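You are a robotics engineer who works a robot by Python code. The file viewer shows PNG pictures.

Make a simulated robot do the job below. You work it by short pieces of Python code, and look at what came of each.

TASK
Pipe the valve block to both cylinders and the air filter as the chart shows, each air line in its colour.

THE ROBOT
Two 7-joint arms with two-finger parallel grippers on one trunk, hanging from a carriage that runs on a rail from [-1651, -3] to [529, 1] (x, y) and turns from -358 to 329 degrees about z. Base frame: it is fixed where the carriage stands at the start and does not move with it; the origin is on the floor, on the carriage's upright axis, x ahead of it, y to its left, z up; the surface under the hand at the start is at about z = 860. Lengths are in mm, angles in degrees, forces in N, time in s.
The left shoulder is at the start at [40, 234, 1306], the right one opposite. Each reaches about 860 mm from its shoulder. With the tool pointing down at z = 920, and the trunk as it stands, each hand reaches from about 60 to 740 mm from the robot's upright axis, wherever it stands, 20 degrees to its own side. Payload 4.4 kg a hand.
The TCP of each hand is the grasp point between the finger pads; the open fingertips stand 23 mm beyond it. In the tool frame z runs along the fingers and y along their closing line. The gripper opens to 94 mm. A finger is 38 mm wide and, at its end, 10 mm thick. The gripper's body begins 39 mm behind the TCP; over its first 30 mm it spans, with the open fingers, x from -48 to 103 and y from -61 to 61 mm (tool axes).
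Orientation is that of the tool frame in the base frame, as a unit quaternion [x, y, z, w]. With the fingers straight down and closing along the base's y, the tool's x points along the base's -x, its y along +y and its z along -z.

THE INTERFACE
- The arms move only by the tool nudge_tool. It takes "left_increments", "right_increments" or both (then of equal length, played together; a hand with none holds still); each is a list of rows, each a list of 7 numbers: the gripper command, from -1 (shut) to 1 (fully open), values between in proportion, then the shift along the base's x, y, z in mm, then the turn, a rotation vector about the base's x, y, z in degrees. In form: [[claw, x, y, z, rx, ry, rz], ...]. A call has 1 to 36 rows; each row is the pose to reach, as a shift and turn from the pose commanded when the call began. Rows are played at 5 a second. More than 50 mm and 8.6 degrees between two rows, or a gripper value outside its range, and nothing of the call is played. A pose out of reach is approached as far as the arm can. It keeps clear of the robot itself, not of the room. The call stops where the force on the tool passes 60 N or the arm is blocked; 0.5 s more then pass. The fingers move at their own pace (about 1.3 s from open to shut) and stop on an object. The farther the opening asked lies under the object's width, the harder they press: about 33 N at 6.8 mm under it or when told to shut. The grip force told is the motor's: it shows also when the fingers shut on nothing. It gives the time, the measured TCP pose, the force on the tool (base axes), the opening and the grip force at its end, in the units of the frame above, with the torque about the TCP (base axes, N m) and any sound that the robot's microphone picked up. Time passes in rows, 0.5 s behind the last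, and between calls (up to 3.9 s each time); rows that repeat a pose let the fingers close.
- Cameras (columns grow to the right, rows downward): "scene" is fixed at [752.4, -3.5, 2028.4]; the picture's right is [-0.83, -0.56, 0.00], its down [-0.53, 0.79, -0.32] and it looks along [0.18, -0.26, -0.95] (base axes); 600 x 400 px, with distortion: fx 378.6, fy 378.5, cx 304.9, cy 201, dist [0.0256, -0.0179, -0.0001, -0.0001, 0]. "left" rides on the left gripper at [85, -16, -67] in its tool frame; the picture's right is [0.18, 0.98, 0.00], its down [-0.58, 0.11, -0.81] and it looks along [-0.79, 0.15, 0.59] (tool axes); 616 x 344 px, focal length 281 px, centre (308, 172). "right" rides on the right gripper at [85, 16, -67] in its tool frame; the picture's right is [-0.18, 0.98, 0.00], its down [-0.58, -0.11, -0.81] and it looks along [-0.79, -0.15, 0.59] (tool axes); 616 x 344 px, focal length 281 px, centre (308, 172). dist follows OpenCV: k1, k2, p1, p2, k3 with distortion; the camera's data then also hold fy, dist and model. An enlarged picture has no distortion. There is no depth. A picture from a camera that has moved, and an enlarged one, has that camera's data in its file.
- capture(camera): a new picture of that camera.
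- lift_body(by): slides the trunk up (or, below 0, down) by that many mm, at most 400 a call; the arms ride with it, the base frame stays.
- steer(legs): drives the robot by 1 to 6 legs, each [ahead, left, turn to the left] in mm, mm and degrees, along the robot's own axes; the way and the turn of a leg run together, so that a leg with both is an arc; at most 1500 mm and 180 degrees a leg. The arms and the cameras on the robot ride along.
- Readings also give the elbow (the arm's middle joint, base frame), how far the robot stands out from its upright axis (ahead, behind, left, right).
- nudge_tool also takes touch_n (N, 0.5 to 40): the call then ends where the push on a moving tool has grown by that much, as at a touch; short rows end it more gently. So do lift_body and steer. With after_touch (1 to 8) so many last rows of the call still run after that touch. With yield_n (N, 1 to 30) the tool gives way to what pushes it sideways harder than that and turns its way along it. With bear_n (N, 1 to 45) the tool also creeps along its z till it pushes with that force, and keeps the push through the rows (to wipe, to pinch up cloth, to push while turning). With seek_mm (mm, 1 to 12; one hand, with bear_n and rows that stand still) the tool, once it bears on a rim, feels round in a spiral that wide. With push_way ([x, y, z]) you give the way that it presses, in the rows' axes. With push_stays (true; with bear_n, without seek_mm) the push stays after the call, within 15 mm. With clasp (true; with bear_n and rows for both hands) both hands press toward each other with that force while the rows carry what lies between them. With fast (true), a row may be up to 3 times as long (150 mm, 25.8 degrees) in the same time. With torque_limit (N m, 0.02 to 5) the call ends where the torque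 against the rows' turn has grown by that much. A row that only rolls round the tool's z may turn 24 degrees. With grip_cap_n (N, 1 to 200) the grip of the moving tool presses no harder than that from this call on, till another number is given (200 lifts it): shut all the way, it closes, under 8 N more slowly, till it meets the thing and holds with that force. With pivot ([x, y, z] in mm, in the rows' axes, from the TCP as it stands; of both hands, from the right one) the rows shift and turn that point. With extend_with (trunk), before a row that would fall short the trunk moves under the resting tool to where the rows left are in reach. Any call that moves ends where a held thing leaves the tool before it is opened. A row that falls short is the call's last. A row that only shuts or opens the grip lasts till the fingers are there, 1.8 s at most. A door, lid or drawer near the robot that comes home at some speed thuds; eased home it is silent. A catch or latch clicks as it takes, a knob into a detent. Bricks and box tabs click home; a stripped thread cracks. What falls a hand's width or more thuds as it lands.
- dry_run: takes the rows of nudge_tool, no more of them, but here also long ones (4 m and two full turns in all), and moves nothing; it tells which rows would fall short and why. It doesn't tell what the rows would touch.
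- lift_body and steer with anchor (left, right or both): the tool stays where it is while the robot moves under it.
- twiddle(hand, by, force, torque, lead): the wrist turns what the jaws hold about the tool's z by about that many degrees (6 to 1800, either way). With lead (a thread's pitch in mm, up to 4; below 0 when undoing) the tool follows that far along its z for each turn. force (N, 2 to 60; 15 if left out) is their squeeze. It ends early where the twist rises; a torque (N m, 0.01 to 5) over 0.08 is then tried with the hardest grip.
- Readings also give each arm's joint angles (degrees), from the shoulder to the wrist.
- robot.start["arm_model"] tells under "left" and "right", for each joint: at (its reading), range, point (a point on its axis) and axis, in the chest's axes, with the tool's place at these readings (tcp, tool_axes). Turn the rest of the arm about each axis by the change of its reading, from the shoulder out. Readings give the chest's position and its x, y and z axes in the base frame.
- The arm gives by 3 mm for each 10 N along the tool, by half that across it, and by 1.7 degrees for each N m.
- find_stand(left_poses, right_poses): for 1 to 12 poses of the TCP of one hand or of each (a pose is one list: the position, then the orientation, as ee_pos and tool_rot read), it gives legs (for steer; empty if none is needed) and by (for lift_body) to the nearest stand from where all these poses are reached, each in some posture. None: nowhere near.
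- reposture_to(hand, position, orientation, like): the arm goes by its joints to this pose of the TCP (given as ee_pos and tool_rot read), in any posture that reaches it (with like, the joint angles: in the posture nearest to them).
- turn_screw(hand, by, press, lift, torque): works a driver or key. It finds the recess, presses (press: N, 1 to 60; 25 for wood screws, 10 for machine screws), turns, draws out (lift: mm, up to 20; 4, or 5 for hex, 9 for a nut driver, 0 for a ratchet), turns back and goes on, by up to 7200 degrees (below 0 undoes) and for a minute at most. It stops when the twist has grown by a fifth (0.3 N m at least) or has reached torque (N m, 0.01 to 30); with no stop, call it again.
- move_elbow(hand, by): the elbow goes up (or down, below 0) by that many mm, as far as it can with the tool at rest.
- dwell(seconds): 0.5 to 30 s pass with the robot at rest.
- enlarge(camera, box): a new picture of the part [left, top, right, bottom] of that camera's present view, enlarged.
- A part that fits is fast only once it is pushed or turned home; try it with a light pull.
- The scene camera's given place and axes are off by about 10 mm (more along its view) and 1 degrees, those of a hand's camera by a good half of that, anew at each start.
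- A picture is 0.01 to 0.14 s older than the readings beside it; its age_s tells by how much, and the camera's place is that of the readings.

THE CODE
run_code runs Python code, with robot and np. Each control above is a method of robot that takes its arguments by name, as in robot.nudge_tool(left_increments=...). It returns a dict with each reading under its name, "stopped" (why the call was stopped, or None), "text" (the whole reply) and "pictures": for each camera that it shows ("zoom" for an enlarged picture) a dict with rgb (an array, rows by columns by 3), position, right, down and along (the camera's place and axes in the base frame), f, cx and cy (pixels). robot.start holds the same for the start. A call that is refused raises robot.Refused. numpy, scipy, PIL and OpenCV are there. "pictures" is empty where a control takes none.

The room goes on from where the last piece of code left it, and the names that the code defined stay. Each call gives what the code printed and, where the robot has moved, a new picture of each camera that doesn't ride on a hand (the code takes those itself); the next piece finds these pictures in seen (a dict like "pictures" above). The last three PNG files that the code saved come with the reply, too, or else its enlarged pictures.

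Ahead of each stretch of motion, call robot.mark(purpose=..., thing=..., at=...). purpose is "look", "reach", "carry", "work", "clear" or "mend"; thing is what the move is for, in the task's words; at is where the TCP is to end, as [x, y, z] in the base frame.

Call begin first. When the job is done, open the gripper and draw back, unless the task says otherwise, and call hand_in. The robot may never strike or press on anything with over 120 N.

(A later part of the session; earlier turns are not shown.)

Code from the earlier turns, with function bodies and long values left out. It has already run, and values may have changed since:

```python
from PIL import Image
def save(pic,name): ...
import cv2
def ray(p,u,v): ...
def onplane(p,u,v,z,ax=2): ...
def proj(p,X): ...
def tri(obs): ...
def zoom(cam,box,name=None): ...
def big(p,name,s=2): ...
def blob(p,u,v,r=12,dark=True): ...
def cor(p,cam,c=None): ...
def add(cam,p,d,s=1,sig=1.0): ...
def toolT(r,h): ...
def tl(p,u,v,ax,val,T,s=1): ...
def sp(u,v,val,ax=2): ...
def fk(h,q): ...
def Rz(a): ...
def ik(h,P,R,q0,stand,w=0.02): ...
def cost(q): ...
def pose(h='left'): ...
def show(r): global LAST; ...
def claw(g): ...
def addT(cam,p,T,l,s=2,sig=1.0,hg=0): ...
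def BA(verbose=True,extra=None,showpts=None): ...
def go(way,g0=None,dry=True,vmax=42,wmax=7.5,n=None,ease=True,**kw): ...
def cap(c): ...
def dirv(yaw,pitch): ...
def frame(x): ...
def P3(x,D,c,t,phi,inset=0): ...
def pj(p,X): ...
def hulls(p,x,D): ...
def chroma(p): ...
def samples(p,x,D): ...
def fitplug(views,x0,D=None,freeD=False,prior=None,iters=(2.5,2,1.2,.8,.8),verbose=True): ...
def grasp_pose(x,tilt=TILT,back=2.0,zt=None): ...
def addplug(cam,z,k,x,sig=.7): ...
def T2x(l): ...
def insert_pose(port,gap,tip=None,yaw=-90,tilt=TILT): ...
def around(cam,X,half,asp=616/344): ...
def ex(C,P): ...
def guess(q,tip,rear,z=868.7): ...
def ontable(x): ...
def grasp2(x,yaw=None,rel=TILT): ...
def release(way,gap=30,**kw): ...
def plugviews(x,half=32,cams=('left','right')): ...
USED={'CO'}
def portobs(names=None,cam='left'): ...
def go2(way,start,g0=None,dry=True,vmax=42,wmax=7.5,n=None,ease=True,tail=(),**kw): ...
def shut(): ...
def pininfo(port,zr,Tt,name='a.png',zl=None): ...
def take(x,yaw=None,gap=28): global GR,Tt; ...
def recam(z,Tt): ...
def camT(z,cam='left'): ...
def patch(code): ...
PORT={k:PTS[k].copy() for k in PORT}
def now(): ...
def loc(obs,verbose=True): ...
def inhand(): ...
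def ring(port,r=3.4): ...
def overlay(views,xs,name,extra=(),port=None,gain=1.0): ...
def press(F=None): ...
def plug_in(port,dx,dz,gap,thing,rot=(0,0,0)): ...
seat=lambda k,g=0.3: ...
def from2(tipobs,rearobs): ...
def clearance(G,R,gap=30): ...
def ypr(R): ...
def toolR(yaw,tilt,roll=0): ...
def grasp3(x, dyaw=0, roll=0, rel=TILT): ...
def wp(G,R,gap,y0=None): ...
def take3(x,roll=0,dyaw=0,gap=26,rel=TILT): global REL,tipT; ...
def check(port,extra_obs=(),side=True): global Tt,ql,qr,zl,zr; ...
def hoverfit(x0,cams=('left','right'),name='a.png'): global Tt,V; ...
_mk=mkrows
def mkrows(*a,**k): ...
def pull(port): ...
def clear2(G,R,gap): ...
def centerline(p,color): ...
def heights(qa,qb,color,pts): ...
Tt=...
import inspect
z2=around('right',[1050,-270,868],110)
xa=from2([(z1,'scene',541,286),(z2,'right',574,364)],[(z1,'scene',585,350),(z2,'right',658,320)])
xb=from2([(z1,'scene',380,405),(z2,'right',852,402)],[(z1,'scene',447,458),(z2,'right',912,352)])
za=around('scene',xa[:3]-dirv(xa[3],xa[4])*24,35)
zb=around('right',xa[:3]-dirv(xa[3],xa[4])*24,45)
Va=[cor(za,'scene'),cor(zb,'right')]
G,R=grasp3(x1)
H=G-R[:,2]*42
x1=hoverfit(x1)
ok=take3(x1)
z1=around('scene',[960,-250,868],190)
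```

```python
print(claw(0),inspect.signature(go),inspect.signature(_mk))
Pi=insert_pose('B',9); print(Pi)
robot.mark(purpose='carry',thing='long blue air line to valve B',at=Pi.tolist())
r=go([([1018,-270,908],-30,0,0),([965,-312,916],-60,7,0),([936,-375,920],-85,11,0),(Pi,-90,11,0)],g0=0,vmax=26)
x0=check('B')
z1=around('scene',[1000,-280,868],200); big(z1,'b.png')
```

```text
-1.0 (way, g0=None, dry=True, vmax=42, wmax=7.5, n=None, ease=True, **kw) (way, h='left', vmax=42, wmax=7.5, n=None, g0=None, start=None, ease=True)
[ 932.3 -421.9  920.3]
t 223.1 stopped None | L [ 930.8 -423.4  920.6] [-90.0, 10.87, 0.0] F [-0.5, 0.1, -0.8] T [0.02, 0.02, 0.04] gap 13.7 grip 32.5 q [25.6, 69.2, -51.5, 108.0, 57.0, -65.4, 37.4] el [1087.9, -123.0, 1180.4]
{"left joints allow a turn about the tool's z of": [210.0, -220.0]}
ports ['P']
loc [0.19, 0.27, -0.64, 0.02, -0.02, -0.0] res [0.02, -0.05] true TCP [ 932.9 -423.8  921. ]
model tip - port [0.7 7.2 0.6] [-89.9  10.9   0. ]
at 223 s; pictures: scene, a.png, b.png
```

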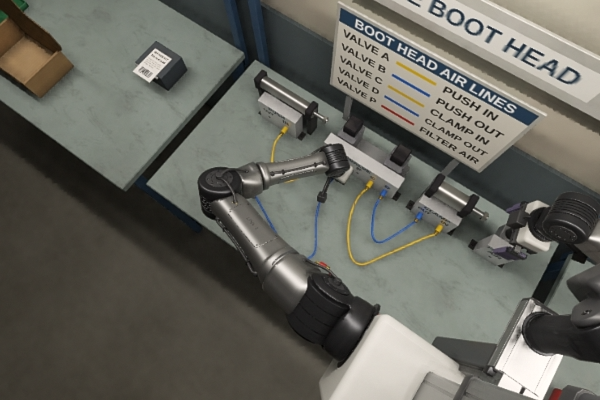

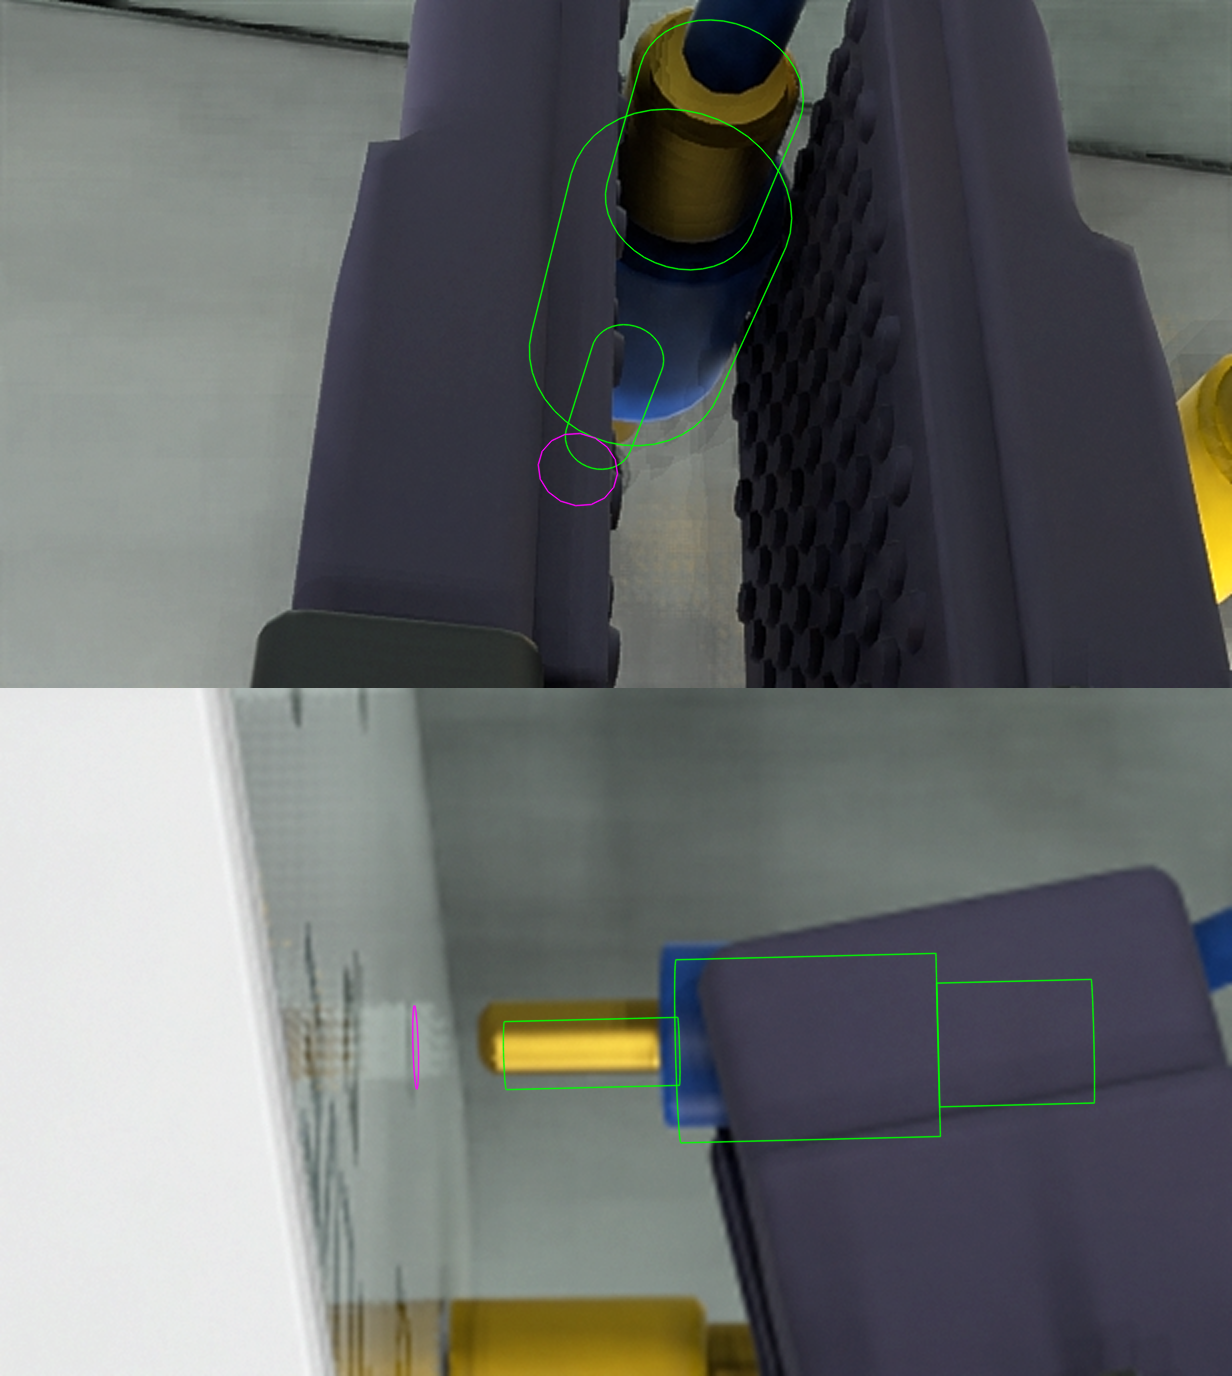

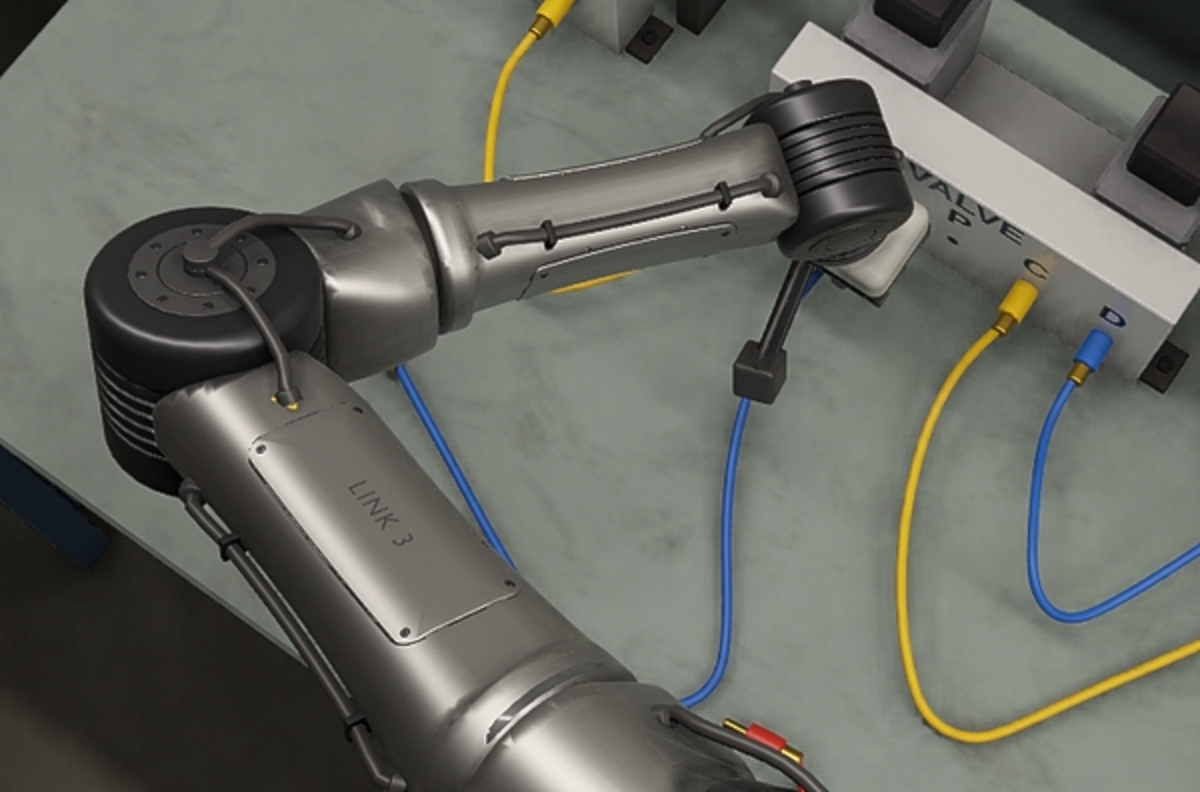

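```python
ok=plug_in('B',-0.5,1.3,5.0,'long blue air line into valve B'); print(ok,USED)
x0=check('B')
```

```text
t 225.3 stopped stopped in row 9 (left hand): the force on the tool changed by as much as was asked; the commanded pose now lies on the row's line, as far along as the tool got | L [ 932.8 -428.9  920.6] [-89.75, 10.06, -0.02] F [0.8, 5.9, -0.2] T [0.13, -0.01, 0.05] gap 13.7 grip 32.8 q [26.6, 67.8, -51.4, 106.5, 57.4, -66.8, 36.6] el [1083.2, -128.3, 1176.9]
{"left joints allow a turn about the tool's z of": [210.0, -220.0], 'stopped in row 9 (left hand)': "the force on the tool changed by as much as was asked; the commanded pose now lies on the row's line, as far along as the tool got"}
went 6.9 of 19.0
NOT IN
False {'CI', 'PI', 'CO', 'D', 'A', 'C'}
ports ['P']
loc [-0.34, 0.52, -0.86, 0.02, -0.02, -0.02] res [-0.02, -0.08] true TCP [ 932.1 -430.4  919.6]
model tip - port [-0.   0.8 -1.3] [-89.9  10.2   0.1]
at 225 s; pictures: scene, a.png
```

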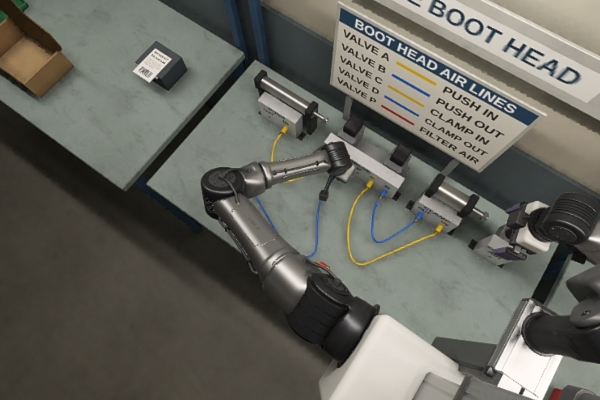

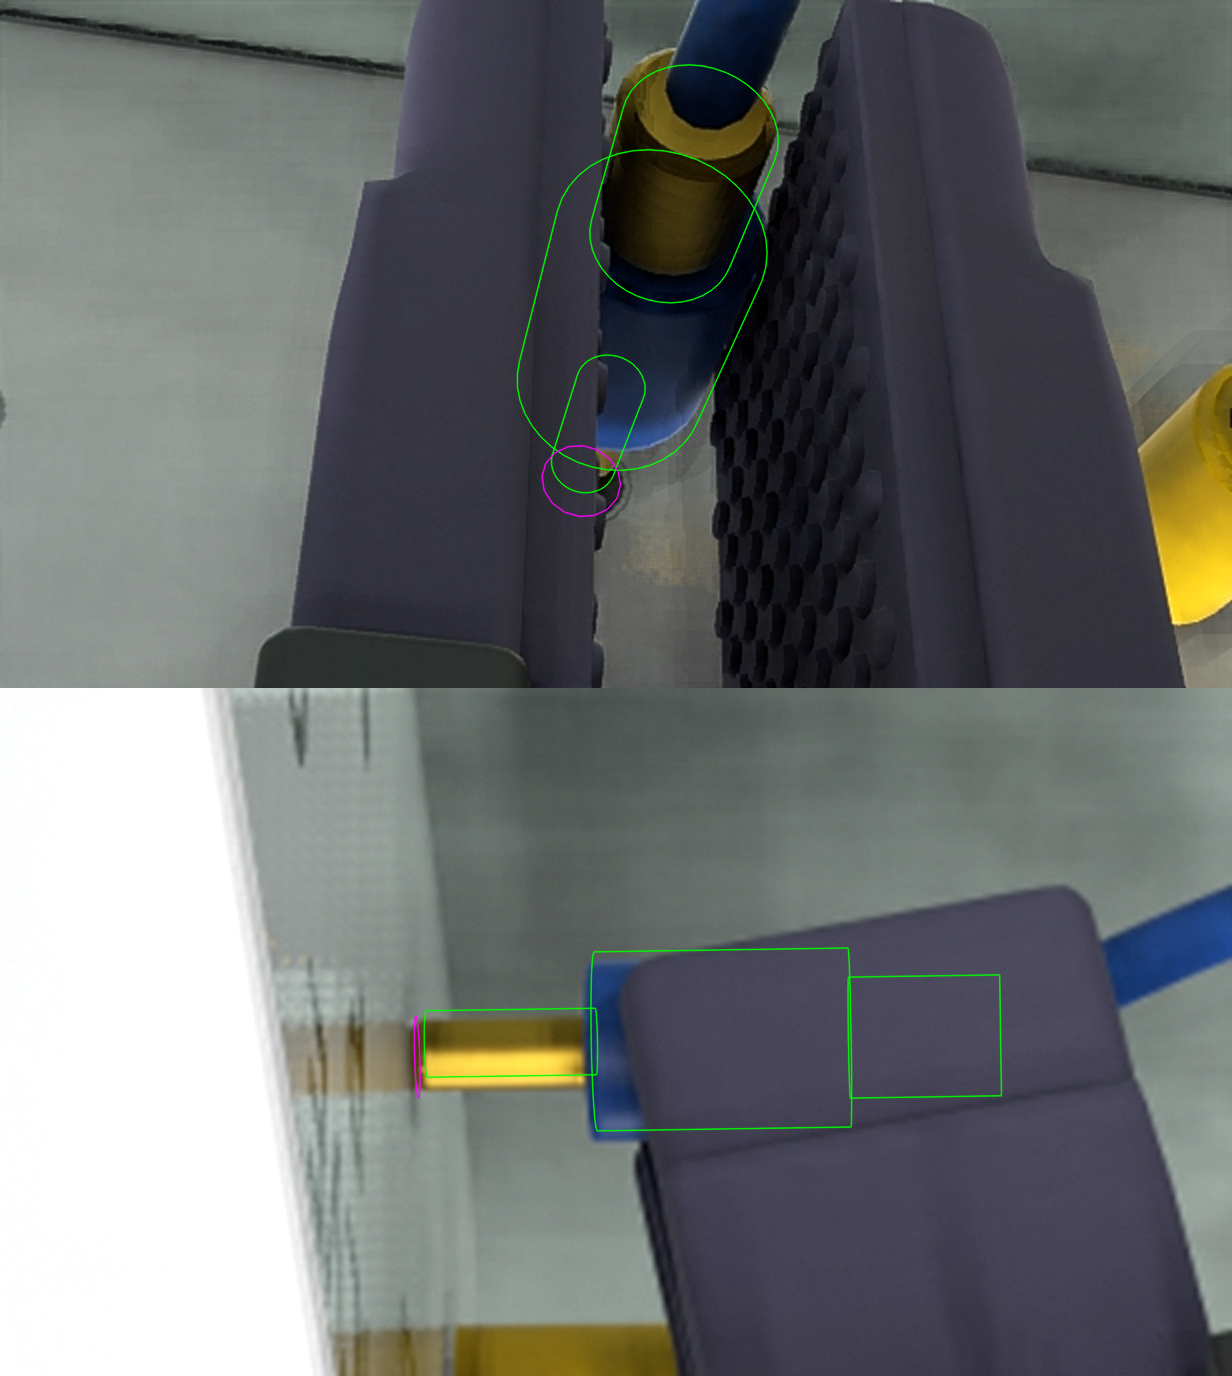

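```python
za=around('left',PORT['B']+[0,0,0],10); zb=around('right',PORT['B']+[0,3,0],14)
qa=recam(za,Tt); qb=cor(zb,'right')
for p in (qa,qb):
    print(np.round(proj(p,PORT['B'])*2+.5,1), [np.round((proj(p,PORT['B']+d)-proj(p,PORT['B']))*2,1) for d in np.eye(3)])
Image.fromarray(np.vstack([cv2.resize(np.clip(p['rgb']*1.3,0,255).astype(np.uint8),(1232,688),interpolation=cv2.INTER_CUBIC) for p in (za,zb)])).save('a.png'); print(za['rgb'].shape,zb['rgb'].shape)
```

```text
[627.6 387.2] [array([33.6,  3.8]), array([  5.3, -15.2]), array([-1.6, 30.4])]
[596.2 372.2] [array([1. , 7.5]), array([13.8, -0.4]), array([-0.1, 11.6])]
(344, 616, 3) (344, 616, 3)
at 225 s; pictures: a.png
```

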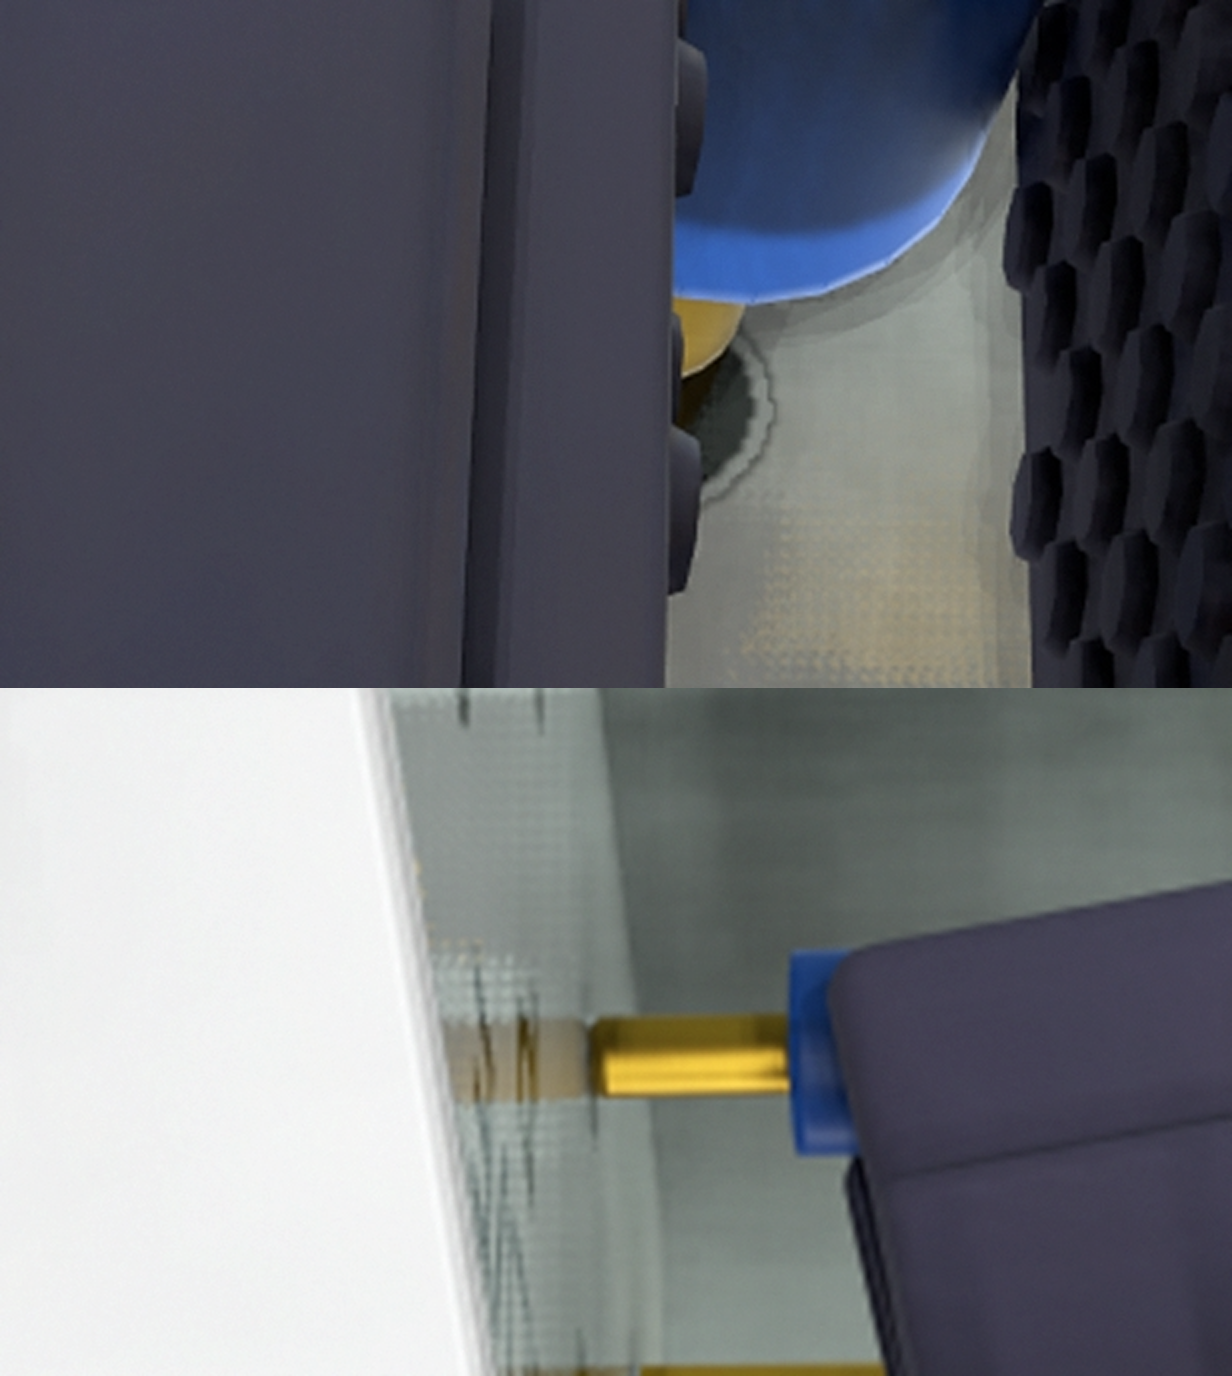

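```python
p0=now()[0]
robot.mark(purpose='mend',thing='long blue air line at valve B',at=(p0+[0,3,2.6]).tolist())
r=show(robot.nudge_tool(left_increments=[[-1,0,2.5,0.5,0,0,0],[-1,0,3,2.6,0,0,0]]))
def close(port,hl=10,hr=14):
    global Tt
    Tt=loc(portobs())
    za=around('left',PORT[port]+[0,0,0],hl); zb=around('right',PORT[port]+[0,3,0],hr)
    qa=recam(za,Tt); qb=cor(zb,'right')
    for p in (qa,qb):
        print(np.round(proj(p,PORT[port])*2+.5,1), [np.round((proj(p,PORT[port]+d)-proj(p,PORT[port]))*2,1) for d in np.eye(3)])
    print('model tip - port',inhand()[:3]-PORT[port])
    Image.fromarray(np.vstack([cv2.resize(np.clip(p['rgb']*1.3,0,255).astype(np.uint8),(1232,688),interpolation=cv2.INTER_CUBIC) for p in (za,zb)])).save('a.png')
close('B')
```

```text
t 226.2 stopped None | L [ 930.2 -429.8  923.9] [-90.15, 10.87, -0.15] F [0.0, -0.8, 0.8] T [-0.03, -0.02, 0.02] gap 13.7 grip 32.3 q [26.3, 68.5, -51.2, 107.3, 57.4, -66.2, 36.5] el [1088.5, -123.7, 1179.6]
{"left joints allow a turn about the tool's z of": [210.0, -220.0]}
ports ['P']
loc [0.68, 0.33, -0.93, 0.02, -0.03, 0.01] res [0.06, -0.07] true TCP [ 932.  -429.8  923.8]
[599.5 381.3] [array([33.9,  4. ]), array([  5.2, -15.7]), array([-1.7, 30.5])]
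[584.9 353.4] [array([0.9, 7.5]), array([13.8, -0.4]), array([-0.1, 11.6])]
model tip - port [-0.4  1.2  3.4]
at 226 s; pictures: scene, a.png
```

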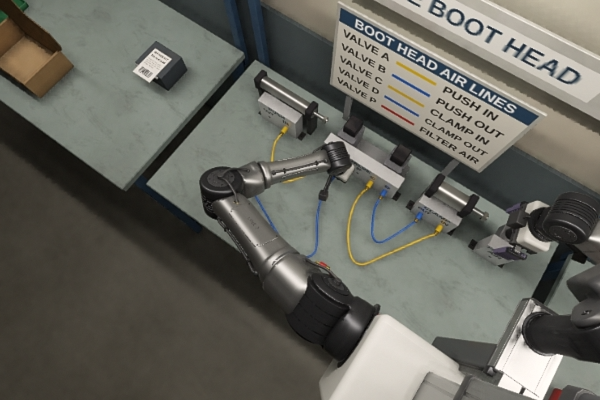

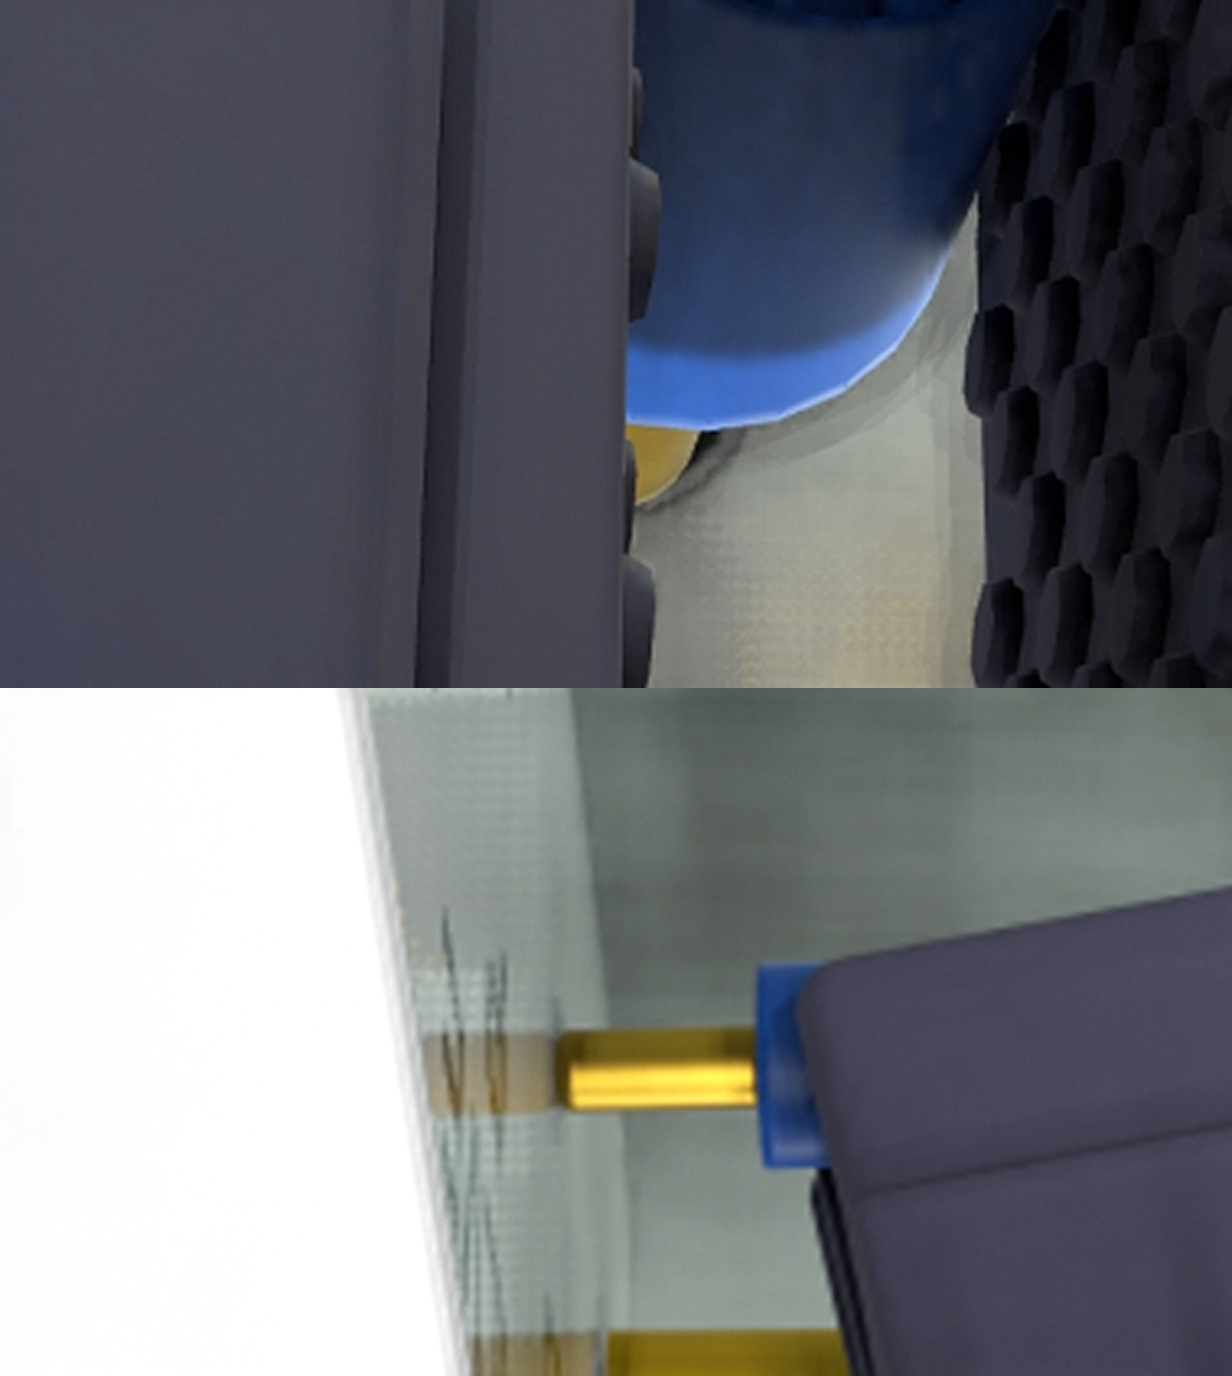

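```python
def plug_in2(port,dx,dz,gap,thing,rot=(0,0,0)):
    p0=now()[0]; robot.mark(purpose='work',thing=thing,at=(p0+[dx,-gap-14,dz]).tolist())
    ys=([gap*.3,gap*.6] if gap>3 else [0])+list(np.arange(max(gap-1.5,1.2),gap+14.6,2.6))
    r=show(robot.nudge_tool(left_increments=[[-1,float(dx),-float(y),float(dz),*rot] for y in ys],touch_n=15))
    heard=str(r.get('heard','')); went=p0[1]-now()[0][1]; print('went',round(went,1),'of',gap+14)
    if went<gap+3: print('NOT IN'); return False
    if 'snap' not in heard: heard+=str(press().get('heard',''))
    if 'snap' not in heard: print('NO SNAP'); return False
    print('depth',round(p0[1]-now()[0][1]-gap,1))
    return pull(port)
ok=plug_in2('B',0.2,-1.0,0.3,'long blue air line into valve B'); print(ok,USED)
x0=check('B')
```

```text
t 227.9 stopped None | L [ 931.4 -439.7  924.2] [-90.24, 10.3, -0.06] F [-1.5, 9.7, 2.3] T [0.11, -0.01, 0.0] gap 13.7 grip 32.9 q [27.7, 66.8, -51.1, 105.1, 57.9, -67.4, 35.1] el [1077.4, -135.8, 1173.8]
{"left joints allow a turn about the tool's z of": [210.0, -230.0]}
went 10.2 of 14.3
t 229.5 stopped None | L [ 932.4 -444.   923.4] [-90.16, 10.07, 0.01] F [-0.3, 17.0, 4.0] T [0.24, -0.03, 0.03] gap 13.7 grip 33.1 q [28.7, 65.8, -51.1, 103.8, 58.4, -68.6, 34.2] el [1077.3, -139.7, 1168.0]
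{"left joints allow a turn about the tool's z of": [210.0, -230.0], 'heard': 'snap'}
depth 14.7
t 230.7 stopped None | L [ 931.2 -443.   924. ] [-90.08, 11.2, 0.01] F [1.2, -9.0, -5.0] T [-0.08, -0.04, 0.08] gap 13.7 grip 32.6 q [27.4, 66.8, -50.9, 105.2, 57.2, -67.0, 35.4] el [1081.2, -134.0, 1172.3]
{"left joints allow a turn about the tool's z of": [210.0, -220.0]}
gave by 1.7 pull [1.2, -9.0, -5.0]
True {'CI', 'PI', 'CO', 'D', 'A', 'B', 'C'}
ports ['P']
loc [-0.18, 0.2, -0.26, 0.01, -0.0, -0.01] res [-0.01, -0.03] true TCP [ 932.5 -443.2  924.1]
model tip - port [  0.2 -12.4   3.9] [-90.2  11.2   0.1]
at 231 s; pictures: scene, a.png
```

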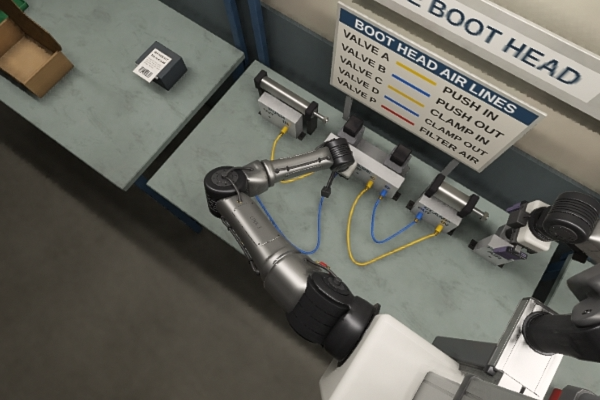

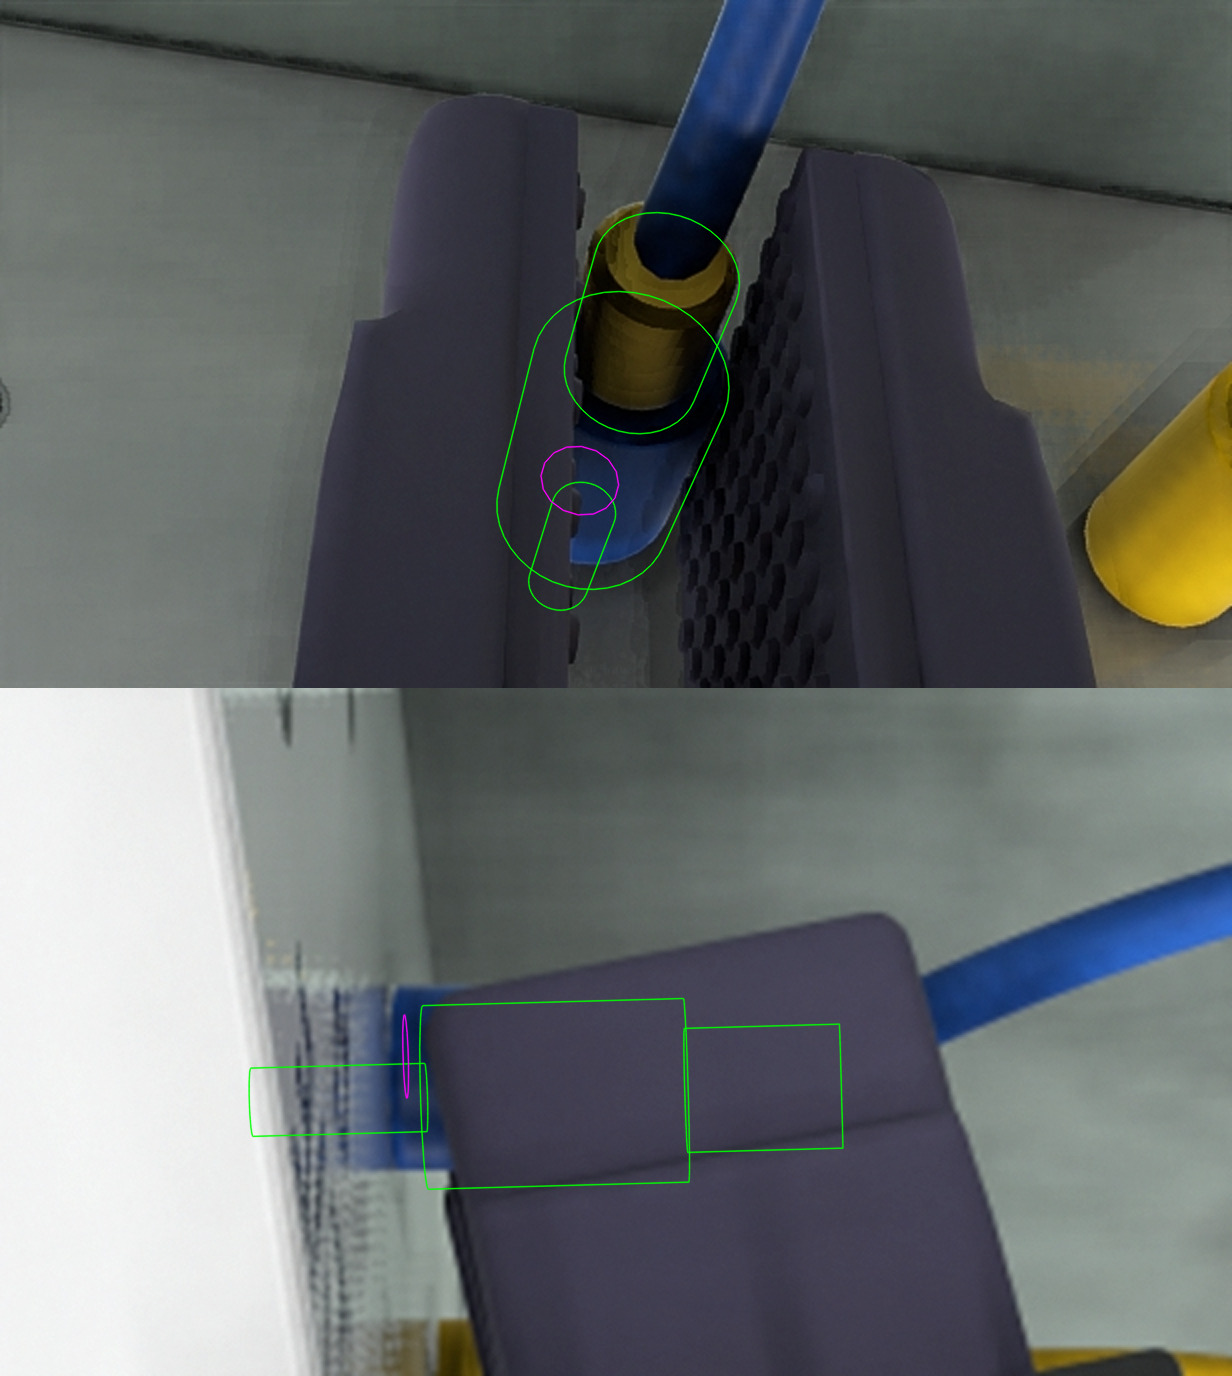

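```python
z2=around('right',[1100,-260,868],110); big(z2,'a.png')
z1=around('scene',[1080,-260,868],130); big(z1,'b.png')
```

```text
at 231 s; pictures: a.png, b.png
```

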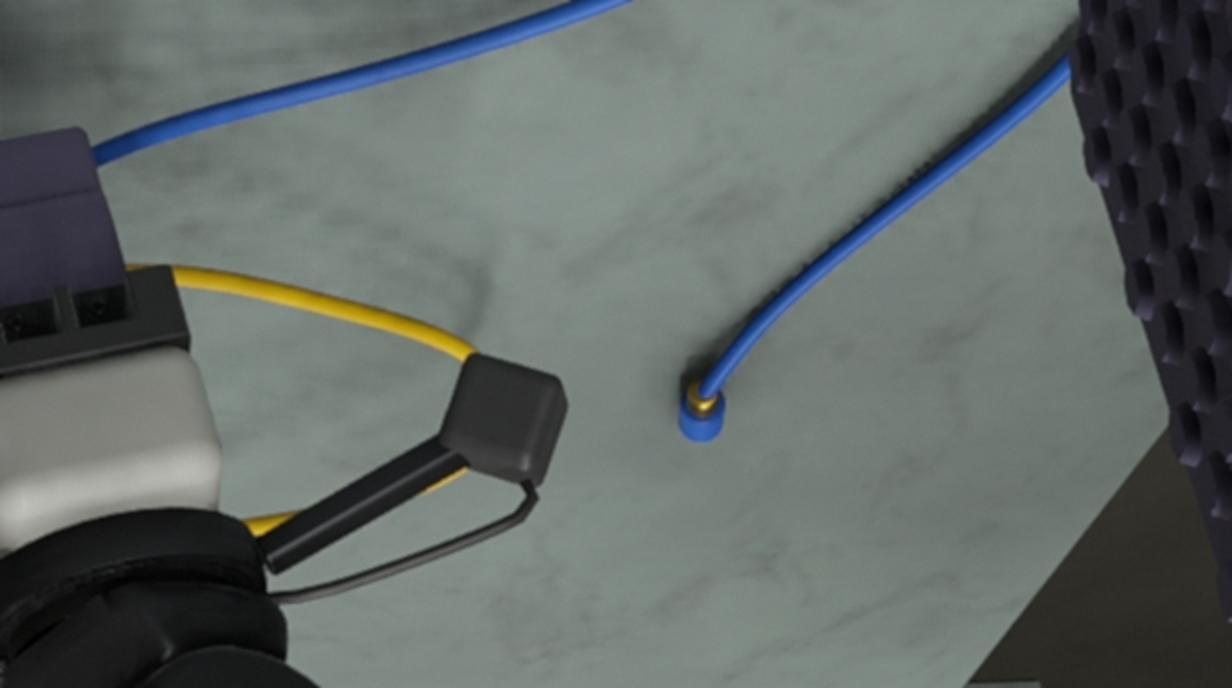

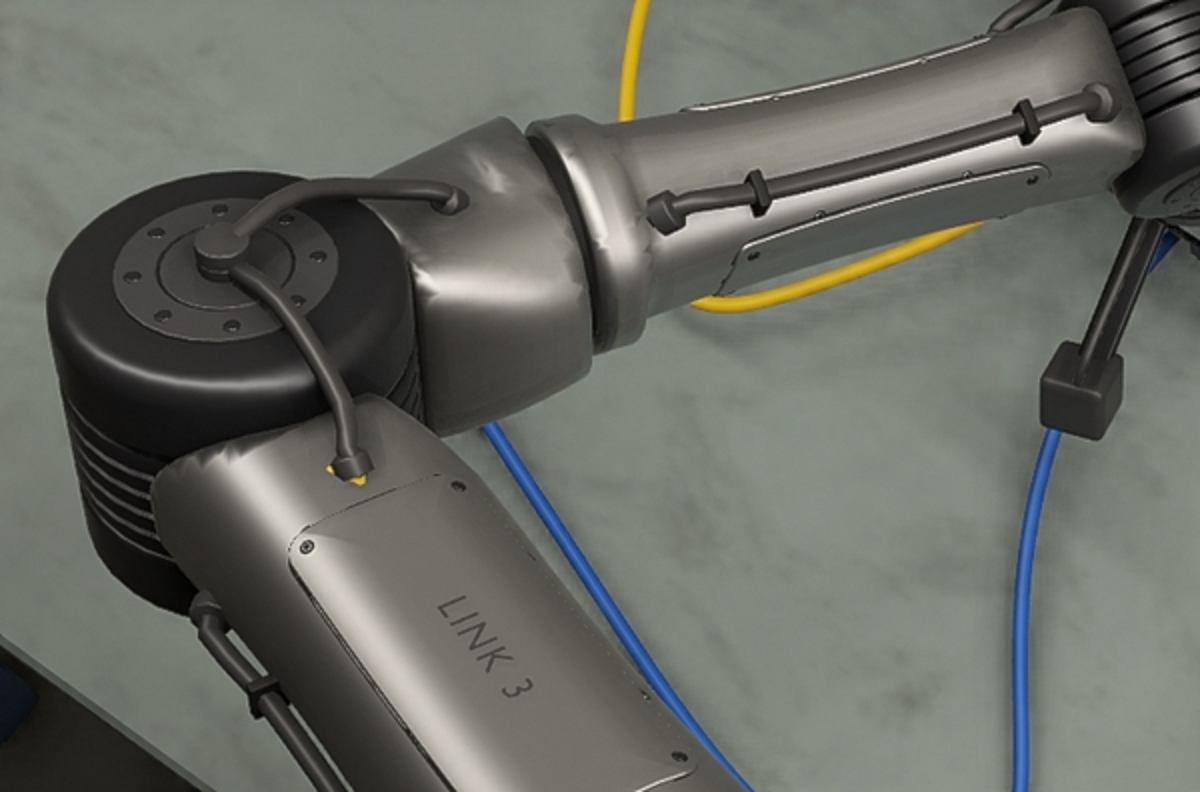

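```python
q=cor(z2,'right'); c=onplane(q,702/2-.25,417/2-.25,870.5); print(c, q['position'])
yw=np.degrees(np.arctan2(*(c-q['position'])[1::-1])); print(yw)
xg=np.r_[c+dirv(yw,-15)*24.5,yw,-15]
zb=around('right',c,30); Vb=[cor(zb,'right')]
x2=fitplug(Vb,xg,prior=ontable,iters=(5,4,3,2,1.2,.8)); overlay(Vb,[x2],'a.png')
G,R=grasp3(x2); print(G,ypr(R),clear2(G,R,26))
H=G-R[:,2]*42
way=[([933,-432,955],-90,11,30),([985,-370,975],-62,7,30),([1075,-280,965],-10,0,30),wp(H,R,30)]
rows=mkrows(way,g0=30); print(len(rows)); print(robot.dry_run(left_increments=rows)['text'])
```

```text
[1142.2 -226.   870.5] [ 386.6 -430.5 1257. ]
15.145676340408569
plug [1164.5 -222.   866.8   10.    -7.1] n [22] rms 0.58 sleeve z 869.8 
[1127.7 -228.5  890.6] (10.01345200761476, 3.9449742467718796, 0.0) (190.0, 5.2)
17
every row is in reach
at 231 s; pictures: scene, a.png
```

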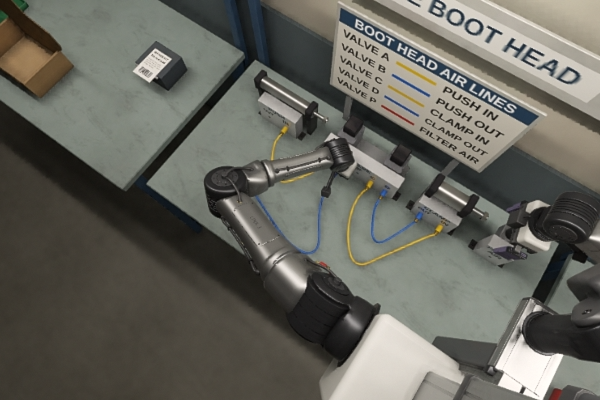

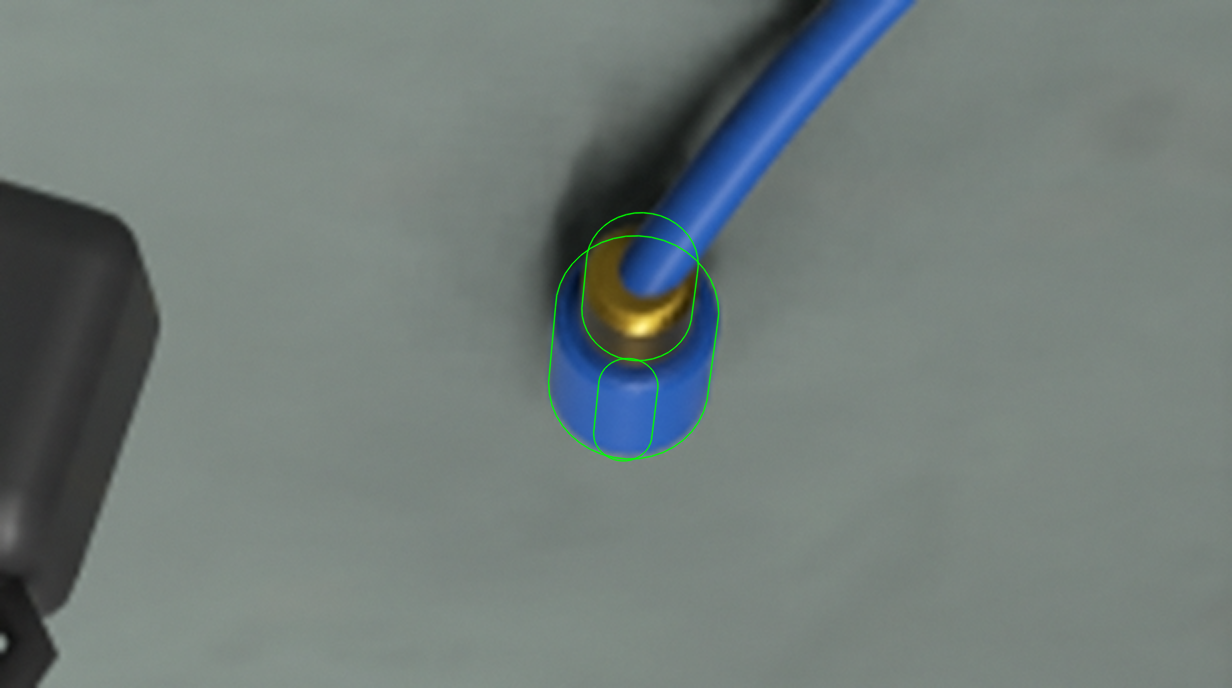

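```python
x2[4]=-11; x2[2]=865.5
G,R=grasp3(x2); H=G-R[:,2]*42
robot.mark(purpose='reach',thing='long blue air line, second plug',at=G.tolist())
r=release([([933,-432,955],-90,11,30),([985,-370,975],-62,7,30),([1075,-280,965],-10,0,30),wp(H,R,30)])
Tt=now()
zs_=[around('left',x2[:3]-dirv(x2[3],x2[4])*24,34),around('right',x2[:3]-dirv(x2[3],x2[4])*24,30)]
V=[cor(zs_[0],'left'),cor(zs_[1],'right')]
x2b=fitplug(V,x2,prior=ontable,iters=(5,4,3,2,1.2,.8)); overlay(V,[x2b],'b.png')
x2=hoverfit(x2b)
```

```text
t 236.2 stopped None | L [1131.3 -225.3  934.5] [9.87, -0.46, 0.04] F [0.3, -0.5, -0.2] T [0.04, 0.01, 0.04] gap 29.5 grip 0.1 q [9.9, 102.0, -65.7, 103.9, 91.3, -33.6, 104.5] el [1118.6, -41.8, 1365.1]
{"left joints allow a turn about the tool's z of": [270.0, -60.0]}
plug [1160.7 -221.   867.4   10.8   -9.6] n [37, 22] rms 1.07 sleeve z 871.5 
ports []
loc [0.0, 0.0, 0.0, 0.0, 0.0, 0.0] res [] true TCP [1132.5 -224.9  933.3]
plug [1161.8 -220.7  866.1   10.7   -9.4] n [37] rms 0.44 sleeve z 870.1
at 236 s; pictures: scene, b.png, a.png
```

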